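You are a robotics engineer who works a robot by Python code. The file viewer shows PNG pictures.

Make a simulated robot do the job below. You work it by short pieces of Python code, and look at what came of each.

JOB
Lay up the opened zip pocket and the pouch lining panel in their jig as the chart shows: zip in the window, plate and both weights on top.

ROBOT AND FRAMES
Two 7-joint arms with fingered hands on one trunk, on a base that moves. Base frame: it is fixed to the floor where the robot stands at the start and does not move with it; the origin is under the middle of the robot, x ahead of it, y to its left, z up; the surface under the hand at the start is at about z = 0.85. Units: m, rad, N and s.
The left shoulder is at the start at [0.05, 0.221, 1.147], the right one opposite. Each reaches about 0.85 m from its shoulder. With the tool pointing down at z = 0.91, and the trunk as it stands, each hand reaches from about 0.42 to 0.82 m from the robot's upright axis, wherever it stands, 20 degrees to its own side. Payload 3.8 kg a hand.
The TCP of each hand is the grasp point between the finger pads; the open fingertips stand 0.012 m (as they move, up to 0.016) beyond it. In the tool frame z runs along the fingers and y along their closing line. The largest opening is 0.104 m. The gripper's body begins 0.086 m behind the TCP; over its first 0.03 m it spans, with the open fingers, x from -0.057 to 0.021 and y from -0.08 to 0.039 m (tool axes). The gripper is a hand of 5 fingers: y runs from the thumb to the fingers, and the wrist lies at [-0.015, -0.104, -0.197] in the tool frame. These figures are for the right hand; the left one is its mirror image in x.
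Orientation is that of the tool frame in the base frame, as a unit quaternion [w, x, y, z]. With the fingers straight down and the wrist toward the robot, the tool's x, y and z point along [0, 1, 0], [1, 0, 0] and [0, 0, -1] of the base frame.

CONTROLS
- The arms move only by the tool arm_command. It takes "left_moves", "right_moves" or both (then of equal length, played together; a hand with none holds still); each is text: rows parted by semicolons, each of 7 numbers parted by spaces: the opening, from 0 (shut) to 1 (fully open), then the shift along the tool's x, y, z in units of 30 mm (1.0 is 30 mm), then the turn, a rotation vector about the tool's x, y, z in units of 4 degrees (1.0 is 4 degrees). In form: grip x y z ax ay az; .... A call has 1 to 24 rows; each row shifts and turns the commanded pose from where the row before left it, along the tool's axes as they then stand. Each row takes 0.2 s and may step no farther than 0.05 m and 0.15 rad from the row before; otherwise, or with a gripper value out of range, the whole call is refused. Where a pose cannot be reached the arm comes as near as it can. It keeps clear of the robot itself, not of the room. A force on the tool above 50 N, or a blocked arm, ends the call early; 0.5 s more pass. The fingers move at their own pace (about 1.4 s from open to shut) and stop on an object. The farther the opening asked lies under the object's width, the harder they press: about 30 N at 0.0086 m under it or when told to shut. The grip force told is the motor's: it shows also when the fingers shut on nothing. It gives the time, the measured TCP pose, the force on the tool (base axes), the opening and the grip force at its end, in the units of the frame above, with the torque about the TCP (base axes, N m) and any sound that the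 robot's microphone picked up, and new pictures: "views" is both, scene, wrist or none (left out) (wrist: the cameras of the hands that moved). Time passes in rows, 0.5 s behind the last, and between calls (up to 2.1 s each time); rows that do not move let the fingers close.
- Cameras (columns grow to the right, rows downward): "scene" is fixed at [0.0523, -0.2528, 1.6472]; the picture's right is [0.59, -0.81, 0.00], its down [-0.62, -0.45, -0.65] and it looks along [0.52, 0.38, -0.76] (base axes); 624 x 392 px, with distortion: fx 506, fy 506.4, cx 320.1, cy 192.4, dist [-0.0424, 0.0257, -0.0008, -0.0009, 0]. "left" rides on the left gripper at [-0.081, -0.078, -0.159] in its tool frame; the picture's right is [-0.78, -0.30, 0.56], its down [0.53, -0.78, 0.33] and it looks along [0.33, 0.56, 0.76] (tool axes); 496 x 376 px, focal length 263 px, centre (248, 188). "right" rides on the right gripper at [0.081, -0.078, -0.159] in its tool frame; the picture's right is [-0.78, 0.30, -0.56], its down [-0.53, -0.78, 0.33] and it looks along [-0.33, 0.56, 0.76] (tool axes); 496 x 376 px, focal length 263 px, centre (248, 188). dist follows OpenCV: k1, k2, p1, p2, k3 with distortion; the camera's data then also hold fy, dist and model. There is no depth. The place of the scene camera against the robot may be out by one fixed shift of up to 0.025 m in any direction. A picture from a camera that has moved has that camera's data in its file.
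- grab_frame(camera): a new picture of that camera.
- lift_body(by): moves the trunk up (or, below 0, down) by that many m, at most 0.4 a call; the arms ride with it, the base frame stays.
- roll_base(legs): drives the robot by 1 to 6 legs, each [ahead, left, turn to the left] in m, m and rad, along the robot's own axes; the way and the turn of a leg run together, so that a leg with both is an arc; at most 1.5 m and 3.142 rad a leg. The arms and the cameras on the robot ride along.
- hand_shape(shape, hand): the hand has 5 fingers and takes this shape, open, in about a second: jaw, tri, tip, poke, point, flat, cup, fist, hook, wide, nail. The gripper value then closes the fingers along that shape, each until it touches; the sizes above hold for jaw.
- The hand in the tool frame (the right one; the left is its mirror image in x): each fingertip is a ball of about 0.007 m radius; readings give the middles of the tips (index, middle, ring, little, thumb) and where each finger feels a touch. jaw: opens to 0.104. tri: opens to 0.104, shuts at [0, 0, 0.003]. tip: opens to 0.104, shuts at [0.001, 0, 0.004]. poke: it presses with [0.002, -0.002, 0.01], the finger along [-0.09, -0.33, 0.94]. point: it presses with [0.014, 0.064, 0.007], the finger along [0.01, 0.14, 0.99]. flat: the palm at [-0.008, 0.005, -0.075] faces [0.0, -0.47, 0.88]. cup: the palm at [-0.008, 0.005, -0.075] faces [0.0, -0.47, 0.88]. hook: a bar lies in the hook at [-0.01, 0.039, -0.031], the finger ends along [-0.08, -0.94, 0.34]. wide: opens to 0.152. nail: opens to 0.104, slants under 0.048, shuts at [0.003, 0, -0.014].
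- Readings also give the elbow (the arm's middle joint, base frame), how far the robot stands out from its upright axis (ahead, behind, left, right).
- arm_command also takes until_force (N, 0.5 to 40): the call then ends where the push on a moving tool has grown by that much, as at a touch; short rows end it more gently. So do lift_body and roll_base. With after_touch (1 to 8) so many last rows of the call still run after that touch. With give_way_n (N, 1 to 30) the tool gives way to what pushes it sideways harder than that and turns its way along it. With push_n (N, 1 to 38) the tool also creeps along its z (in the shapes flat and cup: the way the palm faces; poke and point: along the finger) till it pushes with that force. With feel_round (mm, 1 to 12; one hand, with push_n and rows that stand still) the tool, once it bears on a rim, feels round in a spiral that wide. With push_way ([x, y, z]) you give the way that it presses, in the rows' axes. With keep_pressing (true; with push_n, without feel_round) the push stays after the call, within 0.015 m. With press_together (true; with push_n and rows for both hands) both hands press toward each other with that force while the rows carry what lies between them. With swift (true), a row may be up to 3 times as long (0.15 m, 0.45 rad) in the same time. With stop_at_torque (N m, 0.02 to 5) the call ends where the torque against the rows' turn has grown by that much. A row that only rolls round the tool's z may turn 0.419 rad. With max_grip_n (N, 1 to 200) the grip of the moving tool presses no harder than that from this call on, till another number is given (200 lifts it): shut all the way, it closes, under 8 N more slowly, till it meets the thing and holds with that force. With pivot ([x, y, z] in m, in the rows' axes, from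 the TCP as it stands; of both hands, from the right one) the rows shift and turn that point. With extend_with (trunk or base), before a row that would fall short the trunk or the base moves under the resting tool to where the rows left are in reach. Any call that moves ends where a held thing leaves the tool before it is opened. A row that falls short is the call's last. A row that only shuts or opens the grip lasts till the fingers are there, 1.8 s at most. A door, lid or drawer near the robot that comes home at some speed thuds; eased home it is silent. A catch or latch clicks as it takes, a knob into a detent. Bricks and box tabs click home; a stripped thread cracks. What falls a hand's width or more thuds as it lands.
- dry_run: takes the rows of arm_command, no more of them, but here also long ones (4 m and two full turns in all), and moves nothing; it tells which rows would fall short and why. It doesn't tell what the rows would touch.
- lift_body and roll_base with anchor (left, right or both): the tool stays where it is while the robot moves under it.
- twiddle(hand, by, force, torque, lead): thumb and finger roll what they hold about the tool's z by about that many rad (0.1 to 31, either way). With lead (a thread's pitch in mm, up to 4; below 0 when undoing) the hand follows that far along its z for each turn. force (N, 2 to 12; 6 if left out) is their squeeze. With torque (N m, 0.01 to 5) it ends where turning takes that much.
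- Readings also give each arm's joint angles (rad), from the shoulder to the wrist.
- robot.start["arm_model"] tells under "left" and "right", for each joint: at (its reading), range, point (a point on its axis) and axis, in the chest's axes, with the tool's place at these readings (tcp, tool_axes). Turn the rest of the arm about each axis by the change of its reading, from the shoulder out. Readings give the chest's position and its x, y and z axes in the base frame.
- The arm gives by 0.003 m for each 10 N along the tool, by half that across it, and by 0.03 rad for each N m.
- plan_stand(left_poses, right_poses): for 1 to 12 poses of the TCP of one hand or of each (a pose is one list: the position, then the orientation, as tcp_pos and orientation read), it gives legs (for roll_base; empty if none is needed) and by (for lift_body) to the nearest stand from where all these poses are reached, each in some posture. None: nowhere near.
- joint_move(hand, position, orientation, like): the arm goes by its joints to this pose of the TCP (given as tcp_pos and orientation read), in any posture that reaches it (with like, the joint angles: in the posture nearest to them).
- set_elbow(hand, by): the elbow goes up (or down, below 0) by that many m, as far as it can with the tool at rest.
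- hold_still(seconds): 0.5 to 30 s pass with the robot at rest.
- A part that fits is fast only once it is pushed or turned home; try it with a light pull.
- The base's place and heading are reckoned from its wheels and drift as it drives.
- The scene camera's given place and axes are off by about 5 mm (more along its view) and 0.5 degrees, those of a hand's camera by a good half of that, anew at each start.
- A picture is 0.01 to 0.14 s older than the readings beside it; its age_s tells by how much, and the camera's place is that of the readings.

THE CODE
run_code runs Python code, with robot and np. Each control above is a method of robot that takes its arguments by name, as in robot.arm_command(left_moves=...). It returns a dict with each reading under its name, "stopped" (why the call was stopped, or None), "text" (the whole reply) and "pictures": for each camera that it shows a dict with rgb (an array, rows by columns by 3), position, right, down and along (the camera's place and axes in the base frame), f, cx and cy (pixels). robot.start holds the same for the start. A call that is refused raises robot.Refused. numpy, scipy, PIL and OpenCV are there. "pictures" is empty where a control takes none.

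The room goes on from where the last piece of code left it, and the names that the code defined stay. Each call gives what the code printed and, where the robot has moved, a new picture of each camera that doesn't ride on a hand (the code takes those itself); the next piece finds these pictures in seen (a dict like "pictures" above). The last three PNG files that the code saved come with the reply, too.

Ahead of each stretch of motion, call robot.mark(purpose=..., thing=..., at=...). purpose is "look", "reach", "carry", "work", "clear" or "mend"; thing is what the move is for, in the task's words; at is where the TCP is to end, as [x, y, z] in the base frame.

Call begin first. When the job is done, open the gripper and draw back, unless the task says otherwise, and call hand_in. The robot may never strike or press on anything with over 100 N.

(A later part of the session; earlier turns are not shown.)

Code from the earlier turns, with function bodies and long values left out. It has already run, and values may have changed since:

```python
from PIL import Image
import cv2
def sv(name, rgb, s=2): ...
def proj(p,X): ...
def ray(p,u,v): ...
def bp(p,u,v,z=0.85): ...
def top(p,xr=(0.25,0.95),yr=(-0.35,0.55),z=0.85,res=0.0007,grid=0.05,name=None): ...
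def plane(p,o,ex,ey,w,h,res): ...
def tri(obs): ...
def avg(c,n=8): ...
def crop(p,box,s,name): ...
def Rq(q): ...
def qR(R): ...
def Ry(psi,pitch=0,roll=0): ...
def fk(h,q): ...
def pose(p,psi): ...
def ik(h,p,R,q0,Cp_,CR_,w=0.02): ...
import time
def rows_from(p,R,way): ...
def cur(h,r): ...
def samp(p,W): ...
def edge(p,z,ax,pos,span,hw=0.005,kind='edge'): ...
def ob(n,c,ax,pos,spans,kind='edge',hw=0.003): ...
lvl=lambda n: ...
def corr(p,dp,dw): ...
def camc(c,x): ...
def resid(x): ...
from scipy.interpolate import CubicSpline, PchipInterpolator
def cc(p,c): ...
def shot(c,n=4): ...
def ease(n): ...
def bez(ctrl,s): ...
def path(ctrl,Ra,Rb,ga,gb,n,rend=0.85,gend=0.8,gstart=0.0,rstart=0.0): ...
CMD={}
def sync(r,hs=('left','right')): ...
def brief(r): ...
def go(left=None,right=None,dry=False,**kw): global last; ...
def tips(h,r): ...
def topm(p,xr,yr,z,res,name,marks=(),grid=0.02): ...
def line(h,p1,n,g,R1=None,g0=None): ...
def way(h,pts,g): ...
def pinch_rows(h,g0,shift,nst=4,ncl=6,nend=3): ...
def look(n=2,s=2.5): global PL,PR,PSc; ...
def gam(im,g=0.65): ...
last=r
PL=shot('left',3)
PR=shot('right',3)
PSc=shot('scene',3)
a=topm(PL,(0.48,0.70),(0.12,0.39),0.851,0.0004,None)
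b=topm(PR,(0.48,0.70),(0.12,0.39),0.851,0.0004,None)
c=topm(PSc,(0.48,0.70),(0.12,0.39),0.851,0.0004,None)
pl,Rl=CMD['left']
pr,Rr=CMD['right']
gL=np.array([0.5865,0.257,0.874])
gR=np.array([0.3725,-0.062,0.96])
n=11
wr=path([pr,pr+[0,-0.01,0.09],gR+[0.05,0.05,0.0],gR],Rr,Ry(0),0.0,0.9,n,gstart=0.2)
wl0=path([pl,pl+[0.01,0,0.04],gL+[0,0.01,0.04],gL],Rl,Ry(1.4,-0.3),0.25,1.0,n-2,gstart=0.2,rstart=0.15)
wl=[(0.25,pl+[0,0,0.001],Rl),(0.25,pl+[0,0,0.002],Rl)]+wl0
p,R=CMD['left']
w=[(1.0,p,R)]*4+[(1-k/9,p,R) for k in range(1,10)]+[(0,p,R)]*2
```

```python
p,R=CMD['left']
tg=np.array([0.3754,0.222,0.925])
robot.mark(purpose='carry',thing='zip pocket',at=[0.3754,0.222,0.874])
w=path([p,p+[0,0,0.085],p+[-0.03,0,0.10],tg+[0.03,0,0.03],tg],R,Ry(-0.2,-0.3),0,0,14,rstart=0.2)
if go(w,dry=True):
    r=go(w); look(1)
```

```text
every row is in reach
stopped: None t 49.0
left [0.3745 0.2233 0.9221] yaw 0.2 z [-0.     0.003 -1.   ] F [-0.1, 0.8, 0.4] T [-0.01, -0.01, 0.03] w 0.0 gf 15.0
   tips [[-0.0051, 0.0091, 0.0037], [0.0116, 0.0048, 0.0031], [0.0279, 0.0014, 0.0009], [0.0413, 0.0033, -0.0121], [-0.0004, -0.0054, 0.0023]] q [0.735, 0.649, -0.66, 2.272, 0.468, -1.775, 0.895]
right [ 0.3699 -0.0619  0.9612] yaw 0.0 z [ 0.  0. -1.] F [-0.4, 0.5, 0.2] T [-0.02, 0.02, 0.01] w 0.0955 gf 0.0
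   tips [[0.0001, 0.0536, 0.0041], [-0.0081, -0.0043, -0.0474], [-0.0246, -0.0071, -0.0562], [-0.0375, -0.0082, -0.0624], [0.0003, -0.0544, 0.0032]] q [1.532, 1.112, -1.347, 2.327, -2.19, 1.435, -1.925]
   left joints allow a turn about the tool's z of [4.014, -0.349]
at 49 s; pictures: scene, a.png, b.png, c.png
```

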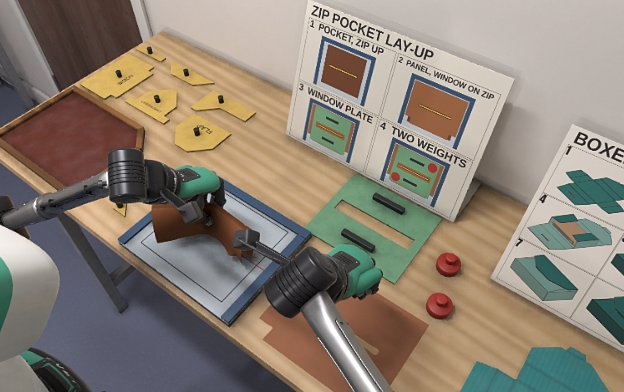

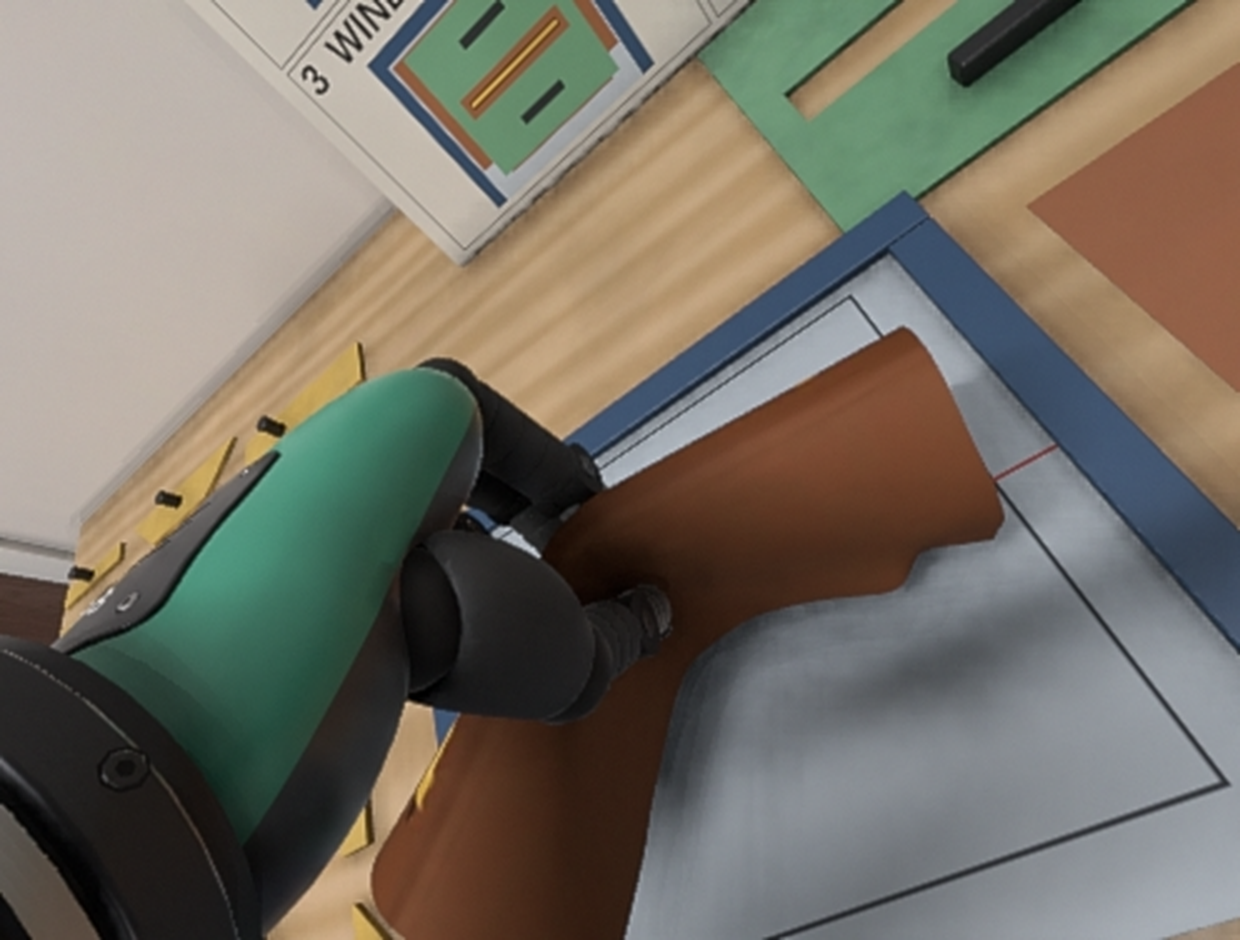

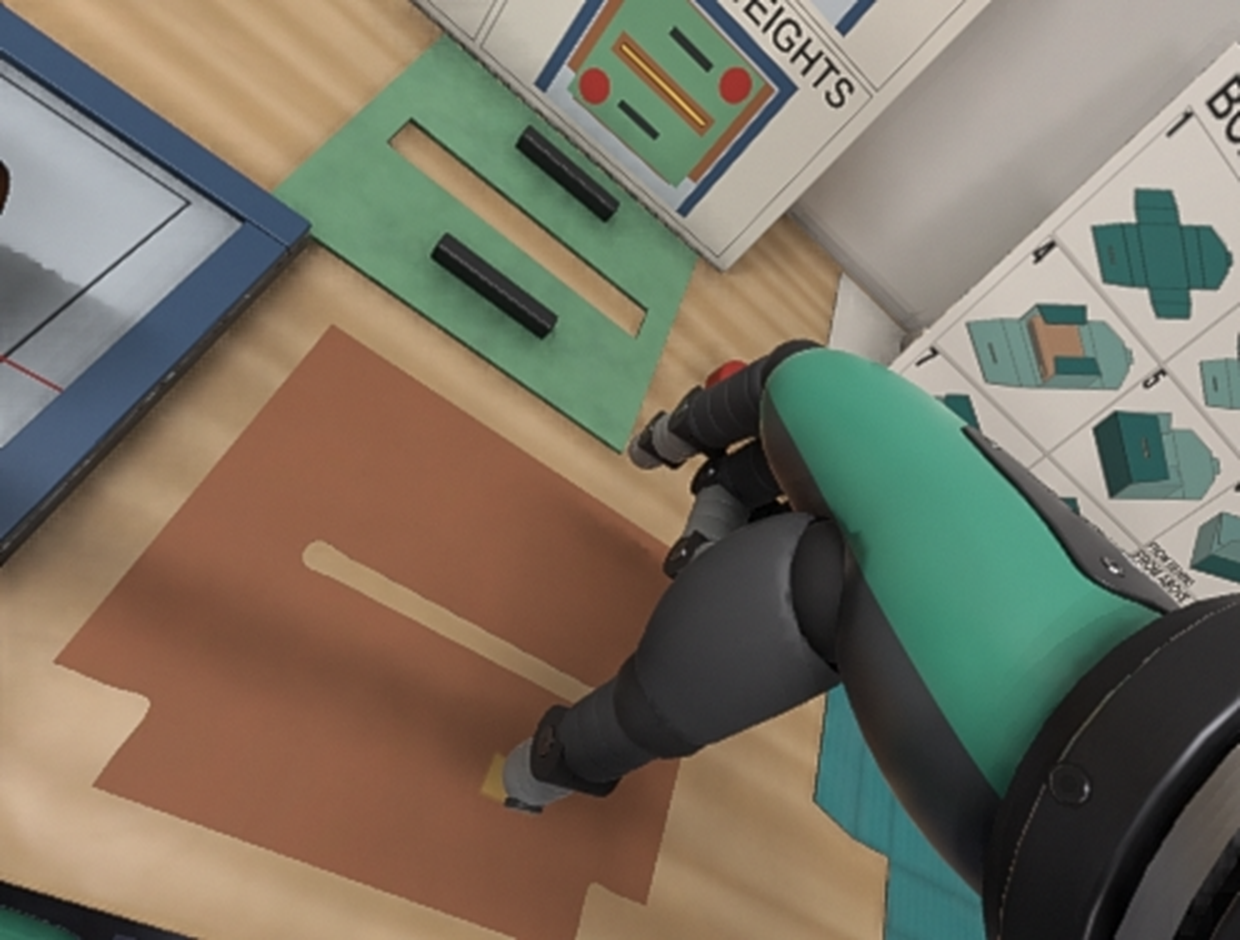

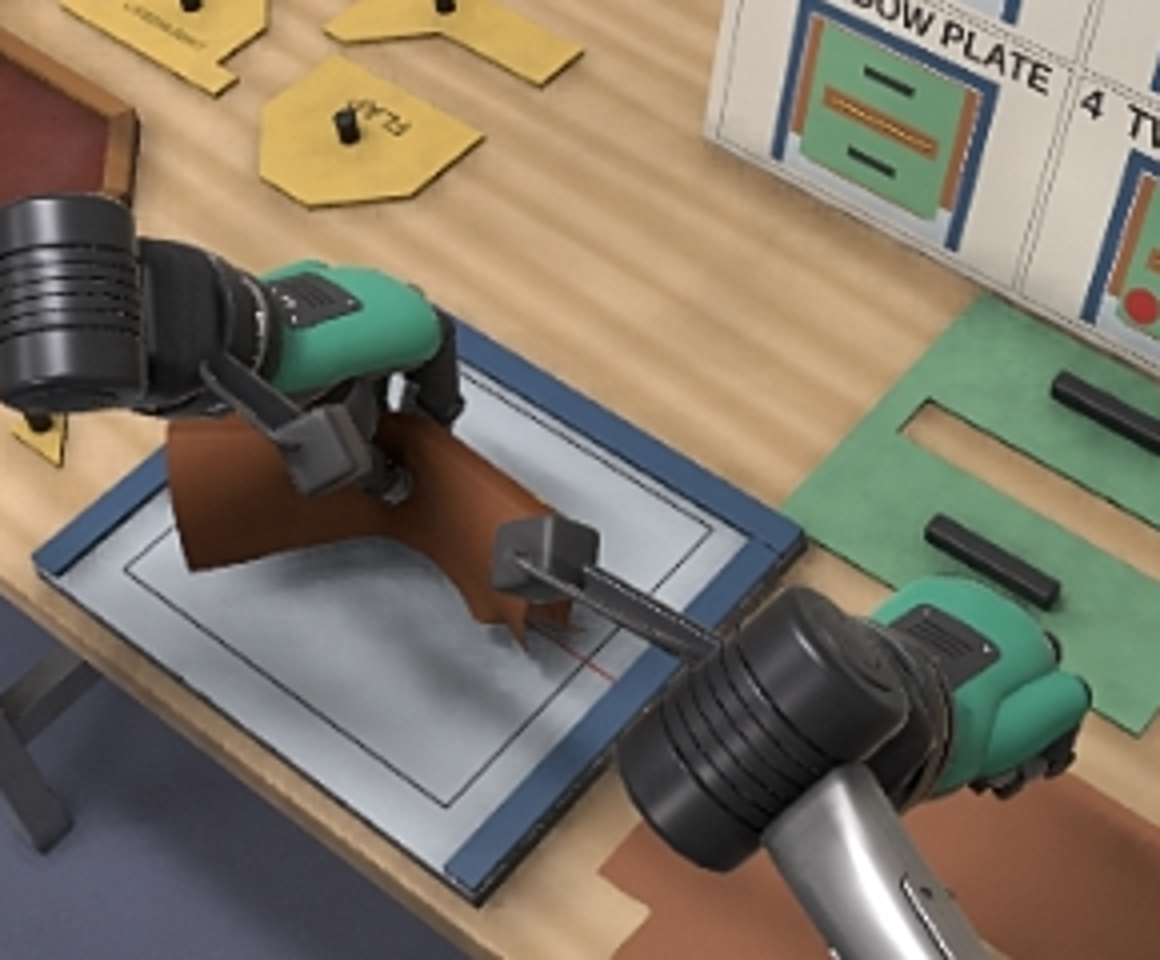

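```python
print(tri([(PL,995/2.5,538/2.5),(PSc,110+526/4,100+652/4)]))
p,R=CMD['left']
tg=np.array([0.3754,0.222,0.893])
robot.mark(purpose='carry',thing='zip pocket',at=[0.3754,0.222,0.874])
r=go(line('left',tg,5,0)); look(1)
```

```text
(array([0.35395633, 0.13097734, 0.88870492]), [array([-0.1, -0.3]), array([-0.1,  0.1])])
stopped: None t 50.3
left [0.3744 0.2216 0.8907] yaw 0.2 z [-0.003  0.003 -1.   ] F [0.0, -0.3, 0.9] T [0.05, 0.02, 0.0] w 0.0 gf 14.8
   tips [[-0.0051, 0.0091, 0.0037], [0.0116, 0.0048, 0.0031], [0.0279, 0.0014, 0.0009], [0.0413, 0.0033, -0.0121], [-0.0004, -0.0054, 0.0023]] q [0.667, 0.668, -0.691, 2.255, 0.41, -1.693, 0.906]
right [ 0.3698 -0.0619  0.9612] yaw 0.0 z [ 0.  0. -1.] F [0.1, -0.4, 0.4] T [0.0, 0.0, -0.01] w 0.0955 gf 0.0
   tips [[0.0001, 0.0536, 0.0041], [-0.0081, -0.0043, -0.0474], [-0.0246, -0.0071, -0.0562], [-0.0375, -0.0082, -0.0624], [0.0003, -0.0544, 0.0032]] q [1.532, 1.112, -1.347, 2.327, -2.19, 1.435, -1.925]
   left joints allow a turn about the tool's z of [4.014, -0.524]
at 50 s; pictures: scene, a.png, b.png, c.png
```

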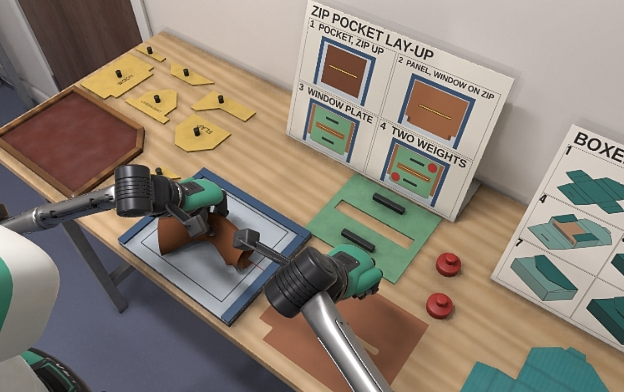

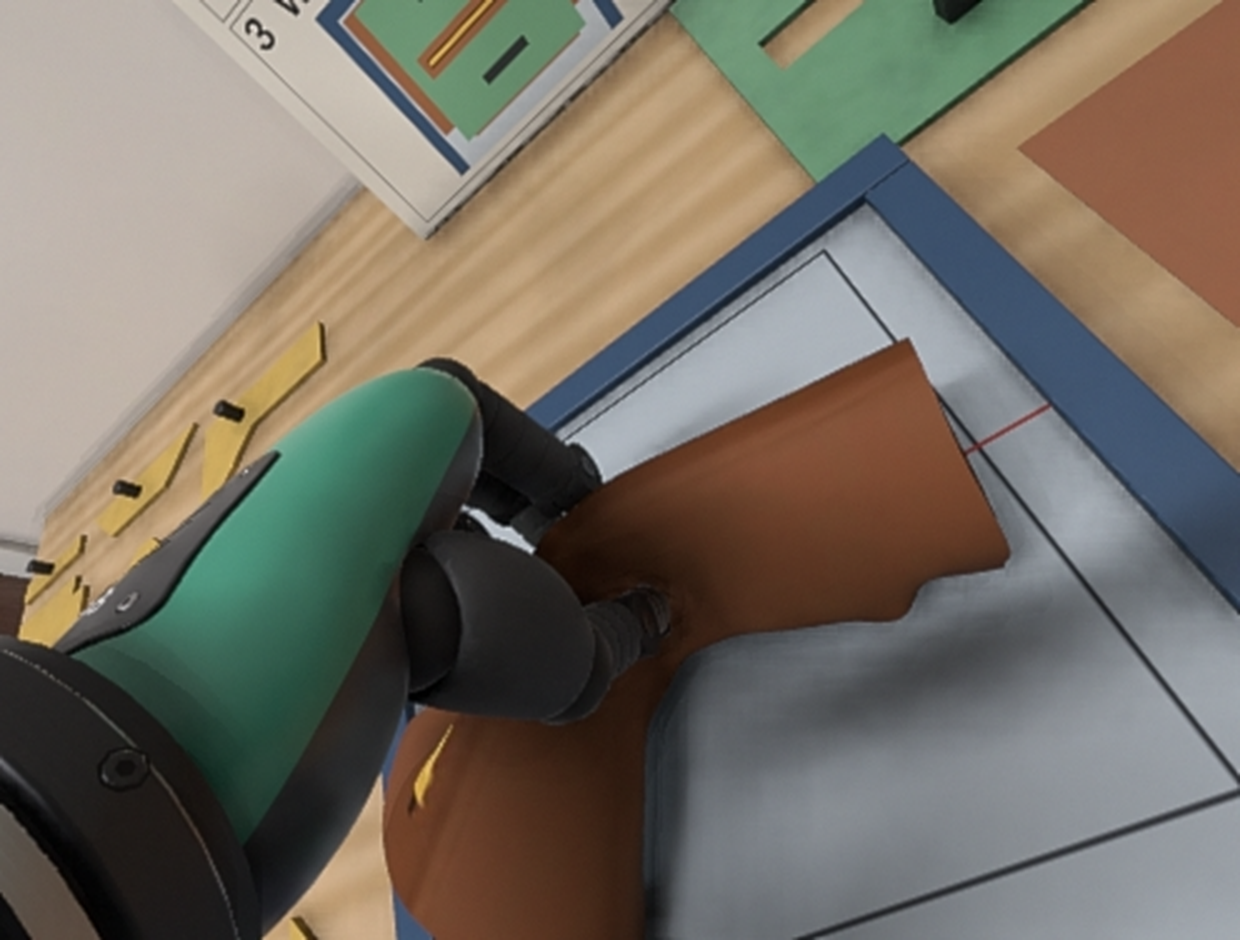

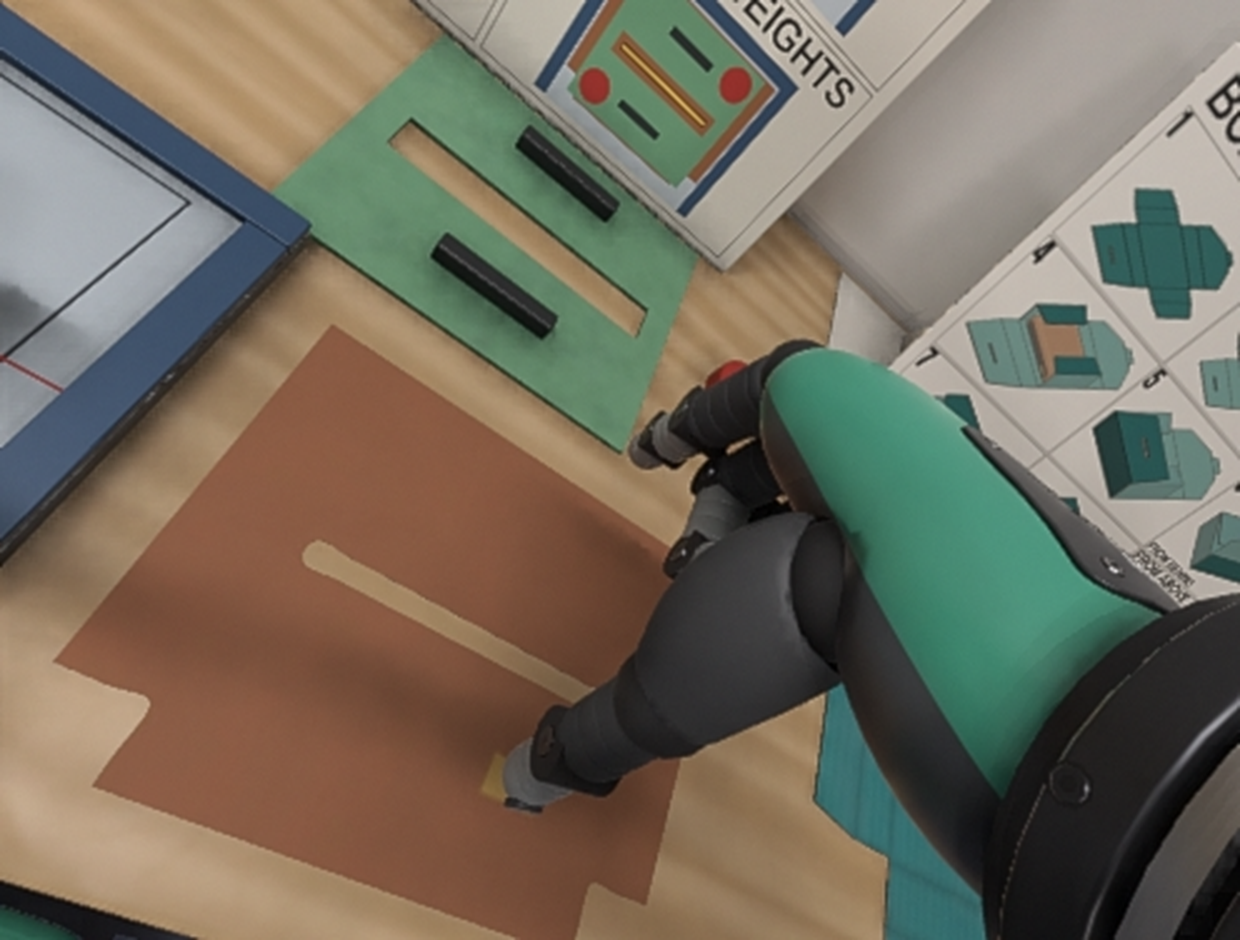

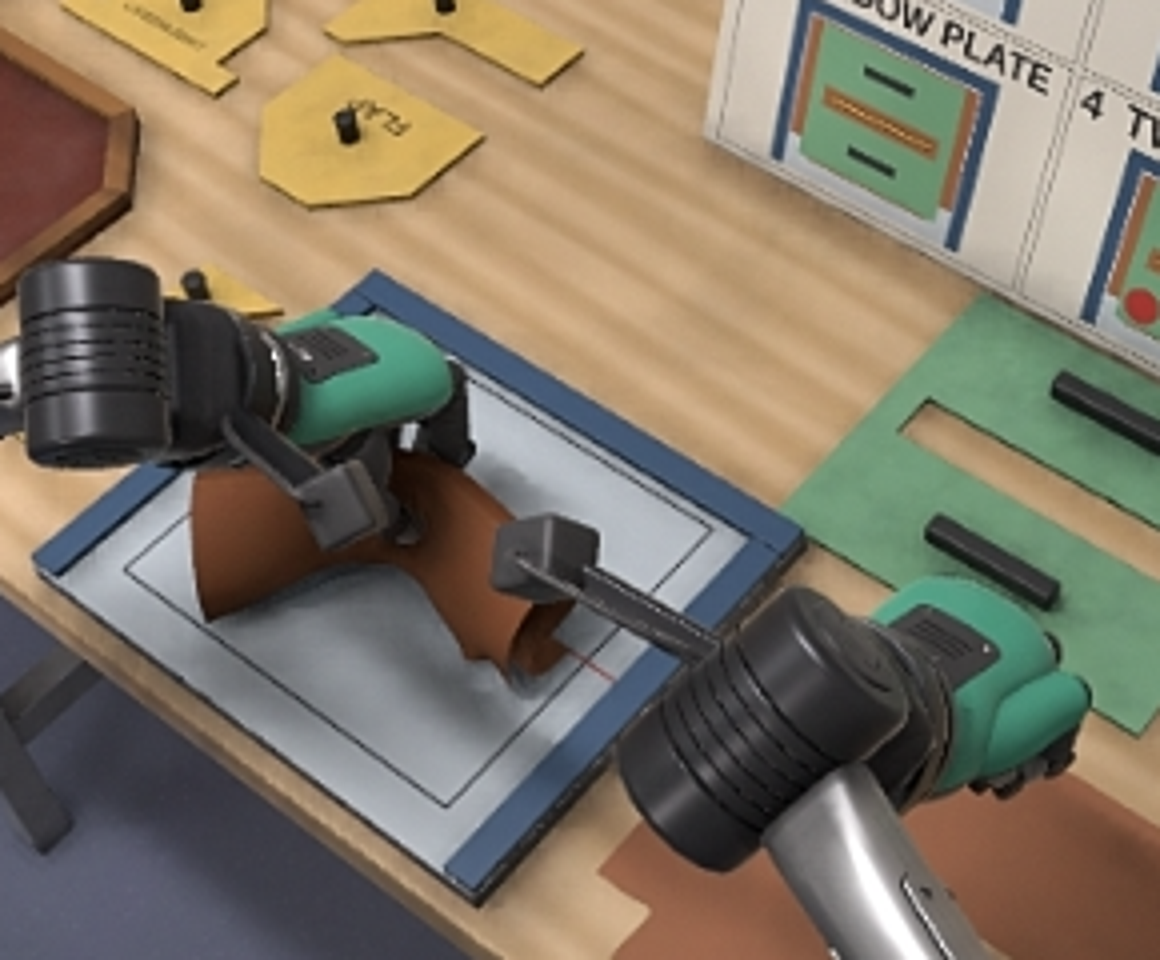

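```python
PSc=shot('scene',3)
im=gam(PSc['rgb'][200:290,145:270]); sv('a.png',im,10)
print(tri([(PL,1003/2.5,567/2.5),(PSc,110+512/4,100+682/4)]), bp(PSc,110+207/4,100+620/4,0.863), bp(PSc,110+565/4,100+652/4,0.863),bp(PSc,110+530/4,100+680/4,0.863))
```

```text
(array([0.34285517, 0.1339015 , 0.87323474]), [array([-1.4, -3.9]), array([-1.1,  0.9])]) [0.29071818 0.27232776 0.863     ] [0.3749559 0.1302799 0.863    ] [0.35471784 0.13310348 0.863     ]
at 50 s; pictures: a.png
```

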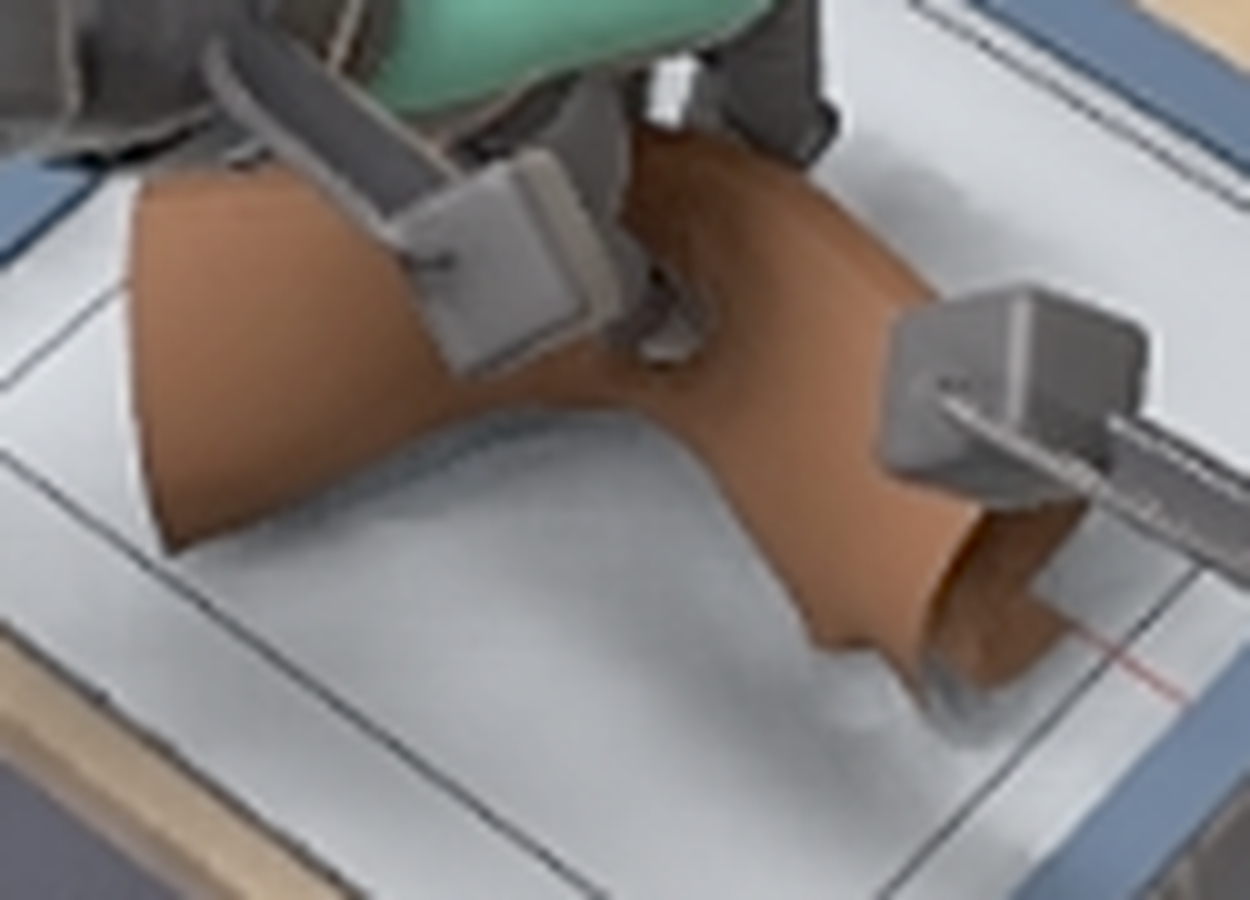

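```python
p,R=CMD['left']
robot.mark(purpose='carry',thing='zip pocket',at=[0.3754,0.222,0.89])
r=go([(g,p,R) for g in (0.1,0.2,0.3,0.4,0.5,0.5)]); look(1)
```

```text
stopped: None t 53.9
left [0.3743 0.2215 0.8905] yaw 0.2 z [-0.003  0.003 -1.   ] F [0.5, -0.4, -0.4] T [-0.01, 0.02, 0.01] w 0.0511 gf 0.1
   tips [[-0.0062, 0.0329, 0.0037], [0.0114, 0.0339, 0.0039], [0.0278, 0.034, 0.0007], [0.0432, 0.0351, -0.0121], [0.0005, -0.0346, 0.0036]] q [0.667, 0.668, -0.691, 2.255, 0.41, -1.693, 0.906]
right [ 0.3699 -0.0619  0.9612] yaw 0.0 z [ 0.  0. -1.] F [-0.7, 0.7, 0.4] T [0.01, -0.01, 0.01] w 0.0955 gf 0.0
   tips [[0.0001, 0.0536, 0.0041], [-0.0081, -0.0043, -0.0474], [-0.0246, -0.0071, -0.0562], [-0.0375, -0.0082, -0.0624], [0.0003, -0.0544, 0.0032]] q [1.532, 1.112, -1.347, 2.327, -2.19, 1.435, -1.925]
   left_mean force [0.05, -0.03, 0.3]
   right_mean force [-0.07, -0.02, -0.01]
   left joints allow a turn about the tool's z of [4.014, -0.524]
at 54 s; pictures: scene, a.png, b.png, c.png
```

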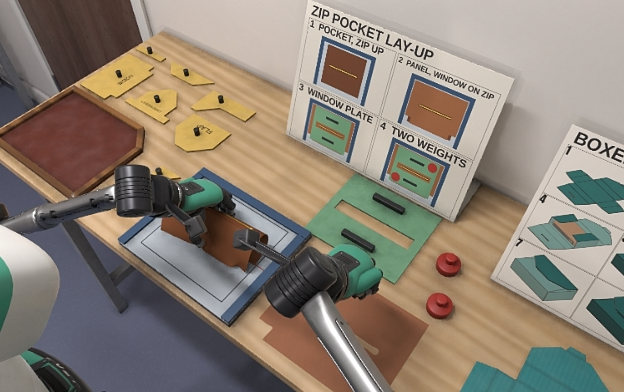

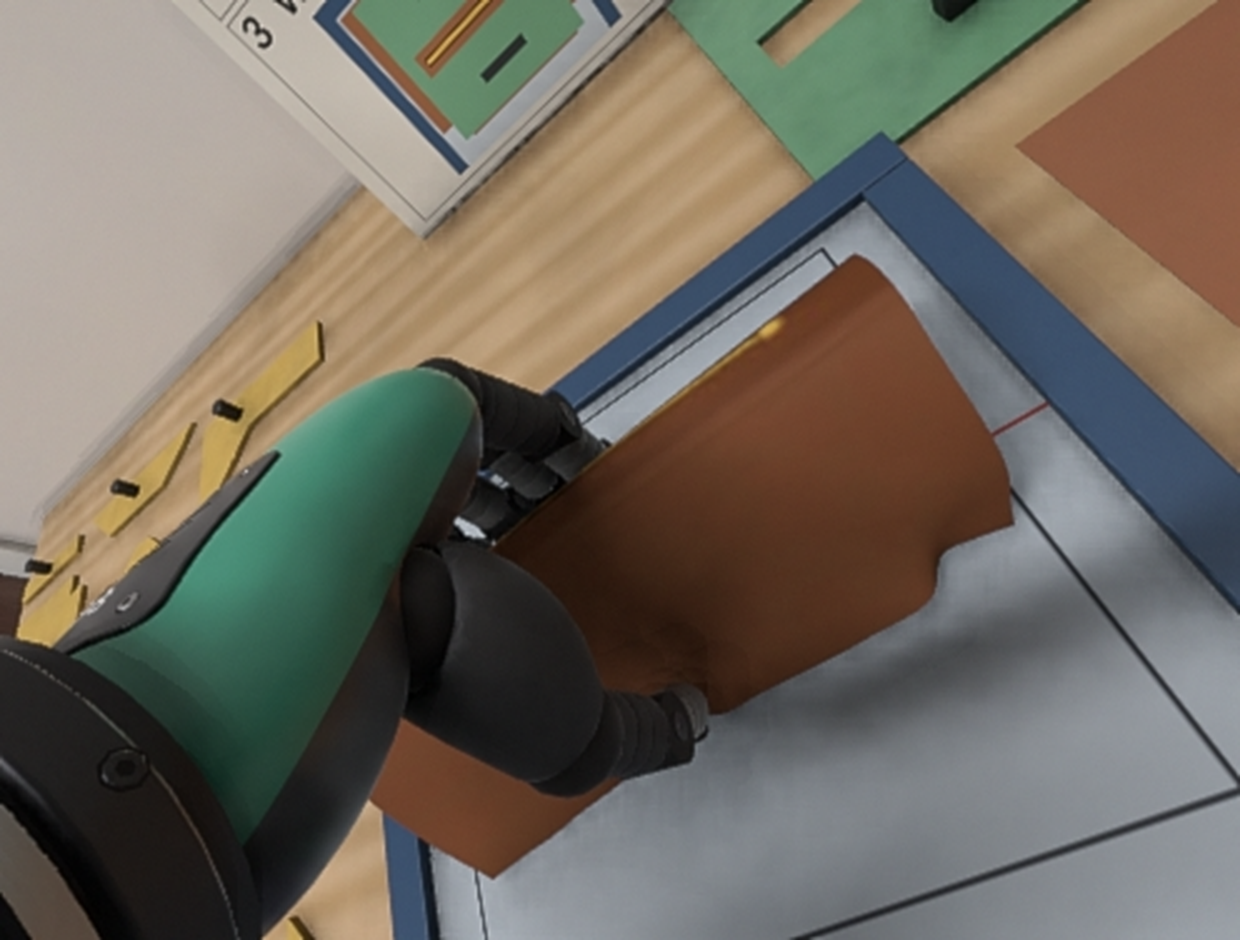

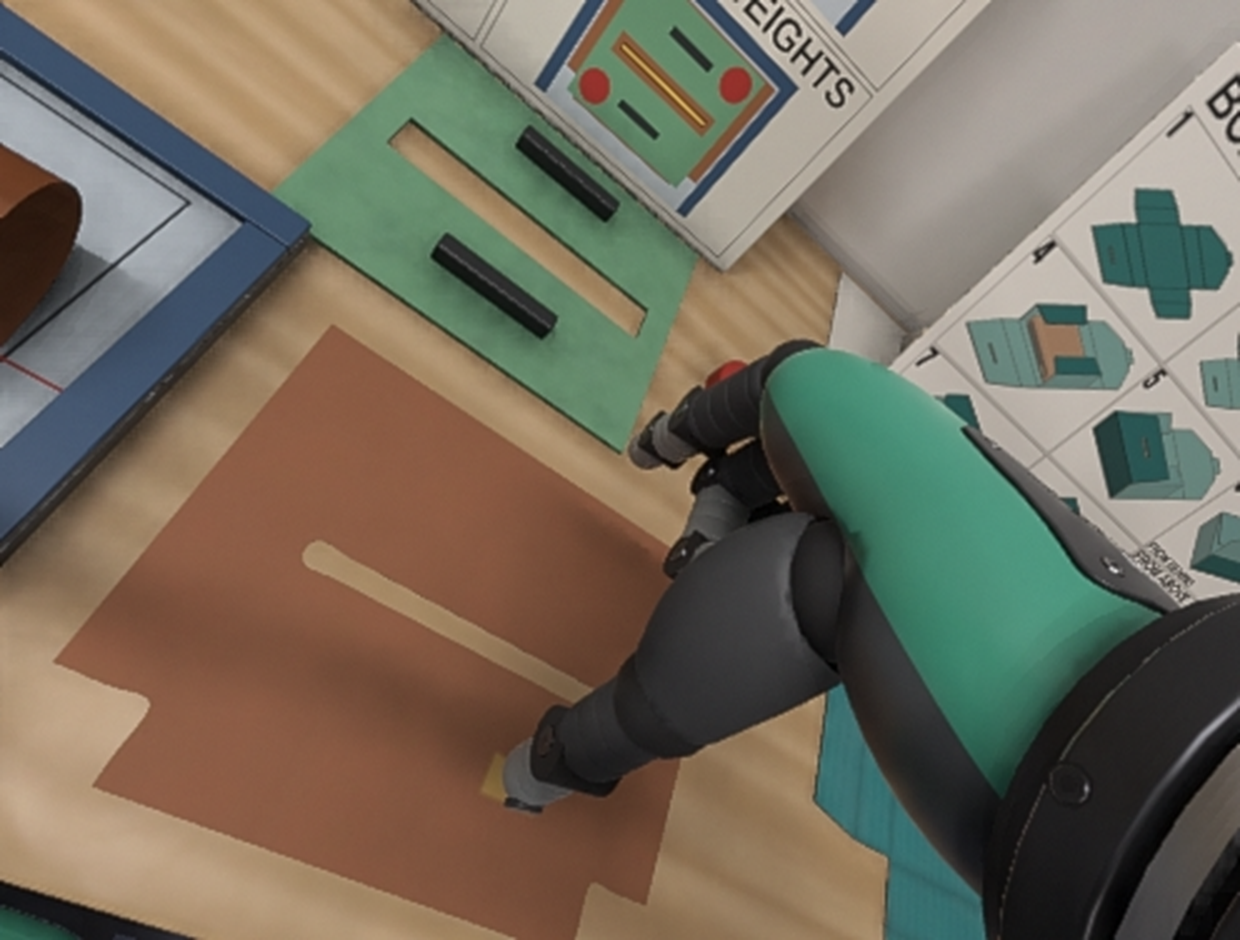

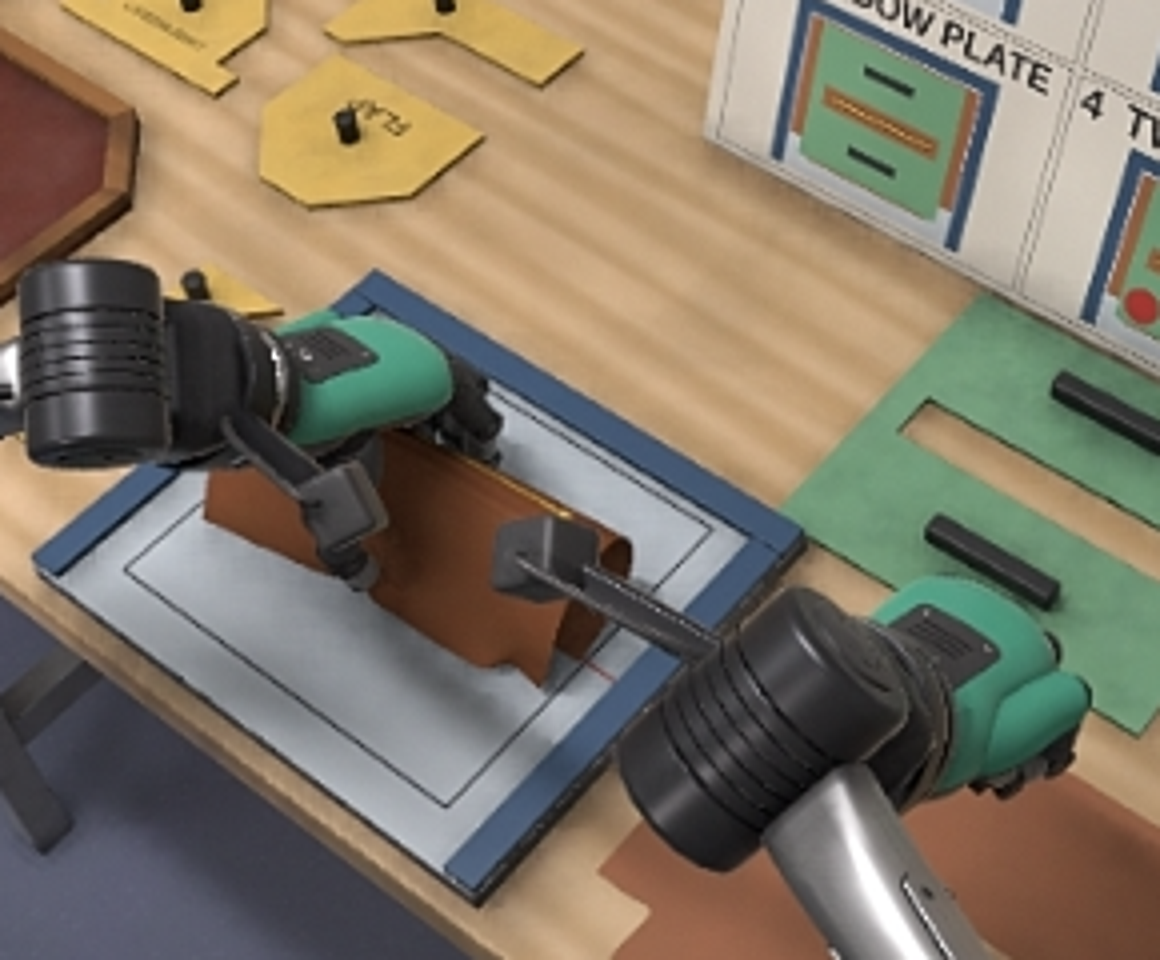

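```python
PL=shot('left',3); PR=shot('right',3); PSc=shot('scene',3)
print(tri([(PL,1013/2.5,523/2.5),(PSc,110+541/4,100+687/4)]))
print(tri([(PL,492/2.5,877/2.5),(PSc,110+205/4,100+518/4)]))
print(tri([(PL,930/2.5,600/2.5),(PSc,110+482/4,100+666/4)]))
print(tri([(PL,770/2.5,328/2.5),(PSc,110+565/4,100+514/4)]))
def side(p,y,xr=(0.28,0.48),zr=(0.85,0.95),res=0.00025):
    im=plane(p,np.array([xr[0],y,zr[1]]),np.array([1.,0,0]),np.array([0,0,-1.]),xr[1]-xr[0],zr[1]-zr[0],res); im=gam(im).copy()
    for x in np.arange(xr[0],xr[1],0.02):
        for z_ in np.arange(zr[0]+0.01,zr[1],0.02):
            cv2.drawMarker(im,(int((x-xr[0])/res),int((zr[1]-z_)/res)),(0,255,255),cv2.MARKER_CROSS,7,1)
            if x==xr[0]: cv2.putText(im,f'{z_:.2f}',(0,int((zr[1]-z_)/res)),cv2.FONT_HERSHEY_SIMPLEX,0.4,(255,255,0),1)
        cv2.putText(im,f'{x:.2f}',(int((x-xr[0])/res)-12,12),cv2.FONT_HERSHEY_SIMPLEX,0.4,(255,255,0),1)
    return im
Image.fromarray(np.vstack([side(PR,0.123),side(PSc,0.123)])).save('a.png')
print(tips('left',last))
```

```text
(array([0.35242315, 0.12597725, 0.86476007]), [array([-1.2, -2.6]), array([-0.7,  0.7])])
(array([0.32538362, 0.30818045, 0.87317426]), [array([-0.6, -0.2]), array([0. , 0.3])])
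(array([0.34355163, 0.15233232, 0.86885932]), [array([-0.7, -2.5]), array([-0.8,  0.5])])
(array([0.40358348, 0.14784932, 0.91990834]), [array([-1.6, -0.9]), array([-0.1,  0.6])])
[[0.40721536 0.21545015 0.88668966]
 [0.40814022 0.23305473 0.8865367 ]
 [0.40817981 0.24944592 0.88978285]
 [0.40925082 0.26481428 0.90262327]
 [0.33968813 0.2218633  0.88699905]]
at 54 s; pictures: a.png
```

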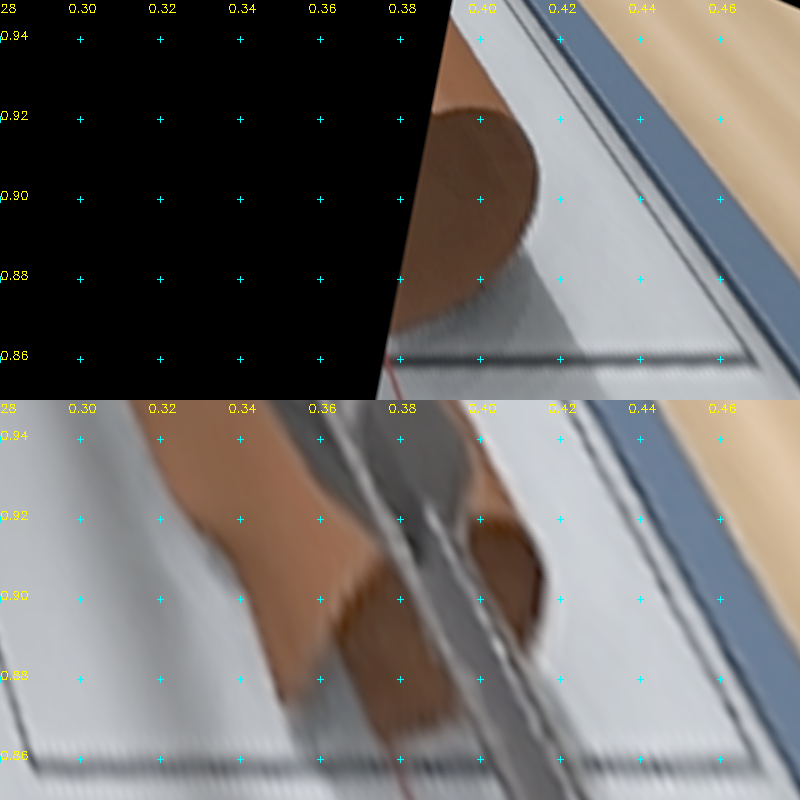

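```python
import shutil, subprocess, os
print(shutil.which('gcc'), shutil.which('cc'), shutil.which('g++'), os.cpu_count())
try:
    import numba; print('numba',numba.__version__)
except Exception as e: print(e)
try:
    import matplotlib; print('mpl')
except Exception as e: print(e)
sv('a.png',gam(PL['rgb'][200:376,130:420]),5)
```

```text
None None None 2
No module named 'numba'
No module named 'matplotlib'
at 54 s; pictures: a.png
```

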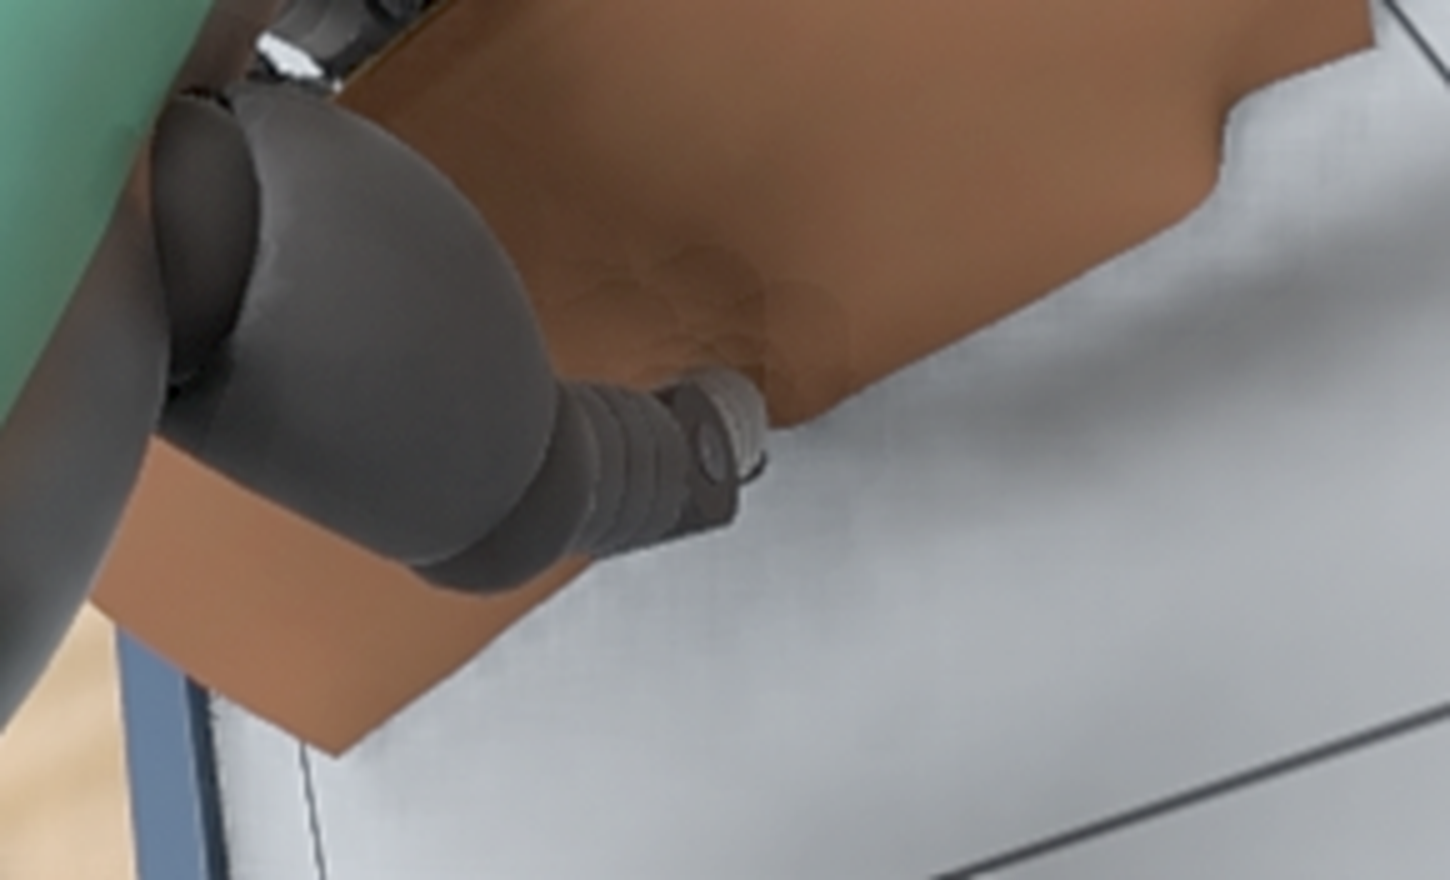

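```python
FL=0.862
def resample(pts,L,N):
    pts=np.array(pts,float); t=np.r_[0,np.cumsum(np.linalg.norm(np.diff(pts,axis=0),axis=1))]
    cs=CubicSpline(t,pts); tt=np.linspace(0,t[-1],400); q=cs(tt); s=np.r_[0,np.cumsum(np.linalg.norm(np.diff(q,axis=0),axis=1))]
    return np.stack([np.interp(np.linspace(0,s[-1],N),s,q[:,k]) for k in range(2)],1)
def sim2d(X0,Lb,mu,keys,L=0.1785,mup=1.2,dt=2.5e-4,rad=0.008,damp=6.,snap=None):
    # keys: list of (t,[circle centres]); batch over Lb, mu
    Lb=np.array(Lb,float); mu=np.array(mu,float); Bn=len(Lb); N=X0.shape[-2]; ds=L/(N-1)
    X=np.broadcast_to(X0,(Bn,N,2)).copy(); V=np.zeros_like(X); kb=(9.81*Lb**3/ds**2)[:,None]
    ts=np.array([k[0] for k in keys]); C=np.array([k[1] for k in keys],float); out=[]; ki=0; nst=int(ts[-1]/dt)
    for it in range(nst+1):
        t=it*dt
        while ki<len(ts)-2 and t>ts[ki+1]: ki+=1
        a=(t-ts[ki])/(ts[ki+1]-ts[ki]); c=C[ki]*(1-a)+C[ki+1]*a; cv=(C[ki+1]-C[ki])/(ts[ki+1]-ts[ki])
        E=np.diff(X,axis=1); l=np.sqrt((E**2).sum(-1,keepdims=True)); T=E/l; Nn=np.stack([-T[...,1],T[...,0]],-1)
        dv=(np.diff(V,axis=1)*T).sum(-1,keepdims=True)
        f=(4e6*(l-ds)+400*dv)*T
        th=np.arctan2(T[:,:-1,0]*T[:,1:,1]-T[:,:-1,1]*T[:,1:,0],(T[:,:-1]*T[:,1:]).sum(-1)); M=kb*th
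        Me=np.zeros((Bn,N-1)); Me[:,1:]+=M; Me[:,:-1]-=M
        f=f+Me[...,None]*Nn/l
        F=np.zeros_like(X); F[:,:-1]+=f; F[:,1:]-=f; F[...,1]-=9.81; F-=damp*V
        V+=dt*F
        Nf=np.maximum(0,(FL-X[...,1])*1e6-np.where(X[...,1]<FL,600*V[...,1],0)); V[...,1]+=dt*Nf
        V[...,0]-=np.clip(V[...,0],-mu[:,None]*Nf*dt,mu[:,None]*Nf*dt)
        for cj,vj in zip(c,cv):
            d=X-cj; r=np.sqrt((d**2).sum(-1)); pen=np.maximum(0,rad-r)
            if pen.any():
                n=d/r[...,None]; tt=np.stack([-n[...,1],n[...,0]],-1); Nc=pen*1e6; vt=((V-vj)*tt).sum(-1)
                V+=dt*Nc[...,None]*n-np.clip(vt,-mup*Nc*dt,mup*Nc*dt)[...,None]*tt
        X+=dt*V
        if any(abs(t-s)<dt/2 for s in (snap if snap is not None else ts)): out.append((X.copy(),c.copy()))
    return out
def draw(out,labels,name,xr=(0.22,0.52),h=0.11,sc=800):
    rows=[]
    for b,lab in enumerate(labels):
        row=[]
        for X,c in out:
            im=np.full((int(h*sc),int((xr[1]-xr[0])*sc),3),255,np.uint8); px=lambda p:(int((p[0]-xr[0])*sc),int((FL+h-0.005-p[1])*sc))
            cv2.line(im,px((0.265,FL)),px((0.473,FL)),(150,150,255),2); cv2.rectangle(im,(0,0),(im.shape[1]-1,im.shape[0]-1),(200,200,200))
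            cv2.polylines(im,[np.array([px(p) for p in X[b]])],False,(140,60,20),2); cv2.circle(im,px(X[b][0]),3,(255,0,0),-1)
            for cj in c: cv2.circle(im,px(cj),int(0.008*sc),(0,0,0),1)
            cv2.putText(im,lab,(2,10),cv2.FONT_HERSHEY_SIMPLEX,0.35,(0,0,0)); row.append(im)
        rows.append(np.hstack(row))
    Image.fromarray(np.vstack(rows)).save(name)
X0=resample([(0.338,0.862),(0.353,0.89),(0.372,0.916),(0.393,0.926),(0.409,0.913),(0.402,0.892),(0.389,0.875),(0.368,0.862)],0.1785,25)
print(np.linalg.norm(np.diff(X0,axis=0),axis=1).sum())
Lbs=[0.025]*3+[0.035]*3+[0.05]*3; mus=[0.3,0.6,1.0]*3; labs=[f'{a} {b}' for a,b in zip(Lbs,mus)]
t=time.time()
keys=[(0,[(0.34,0.887),(0.41,0.887)]),(0.8,[(0.34,0.887),(0.408,0.887)]),(1.3,[(0.33,0.90),(0.43,0.90)]),(1.8,[(0.32,0.90),(0.44,0.90)]),(2.6,[(0.3,0.99),(0.45,0.99)])]
out=sim2d(X0,Lbs,mus,keys); draw(out,labs,'a.png'); print(time.time()-t)
```

```text
0.1786073920168623
6.243791103363037
at 54 s; pictures: a.png
```

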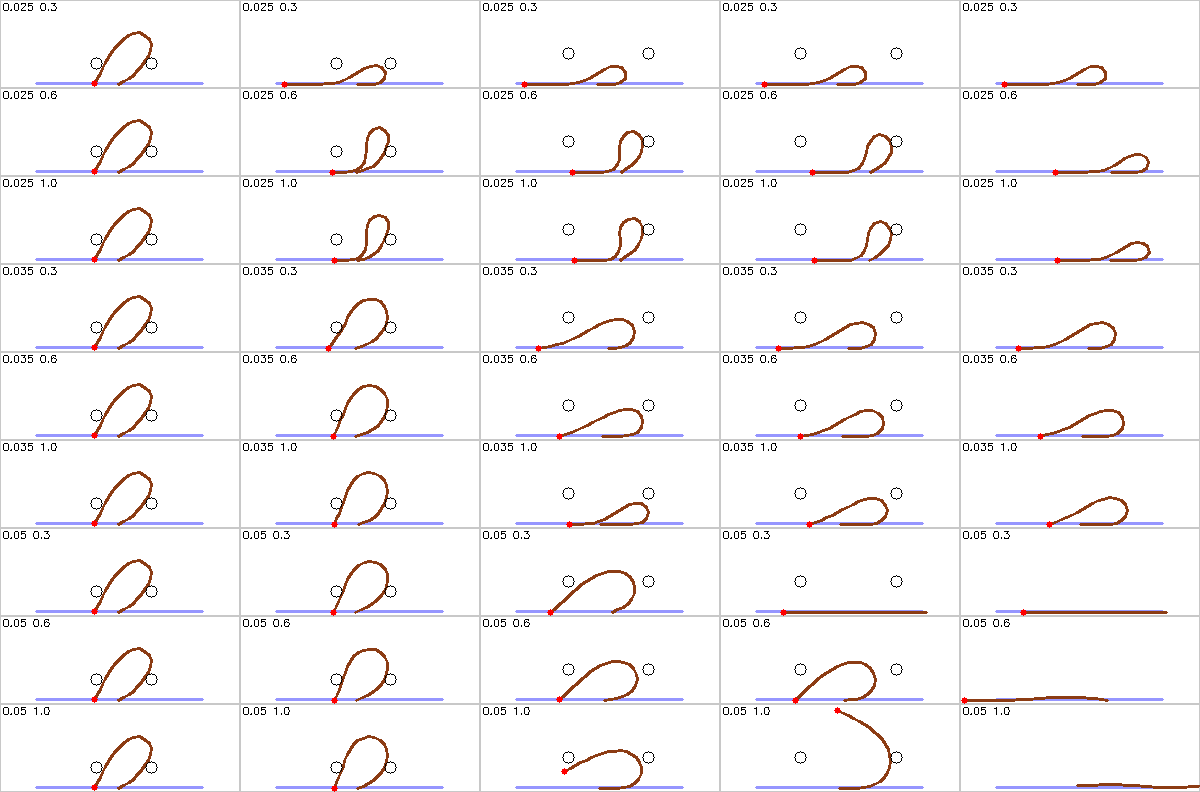

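```python
Lbs=[0.03]*3+[0.037]*3+[0.047]*3; mus=[0.45,0.7,1.0]*3; labs=[f'{a} {b}' for a,b in zip(Lbs,mus)]
t=time.time()
keys=[(0,[(0.34,0.887),(0.41,0.887)]),(0.6,[(0.34,0.887),(0.408,0.887)]),(1.2,[(0.345,0.902),(0.425,0.902)]),(1.6,[(0.356,0.895),(0.445,0.905)]),(2.2,[(0.356,0.8697),(0.472,0.887)]),(3.0,[(0.31,0.8697),(0.426,0.887)]),(3.8,[(0.275,0.8697),(0.391,0.887)]),(4.6,[(0.30,0.8697),(0.416,0.887)])]
out=sim2d(X0,Lbs,mus,keys,snap=[1.2,1.6,2.2,3.0,3.8,4.6]); draw(out,labs,'a.png'); print(time.time()-t)
```

```text
11.571041107177734
at 54 s; pictures: a.png
```

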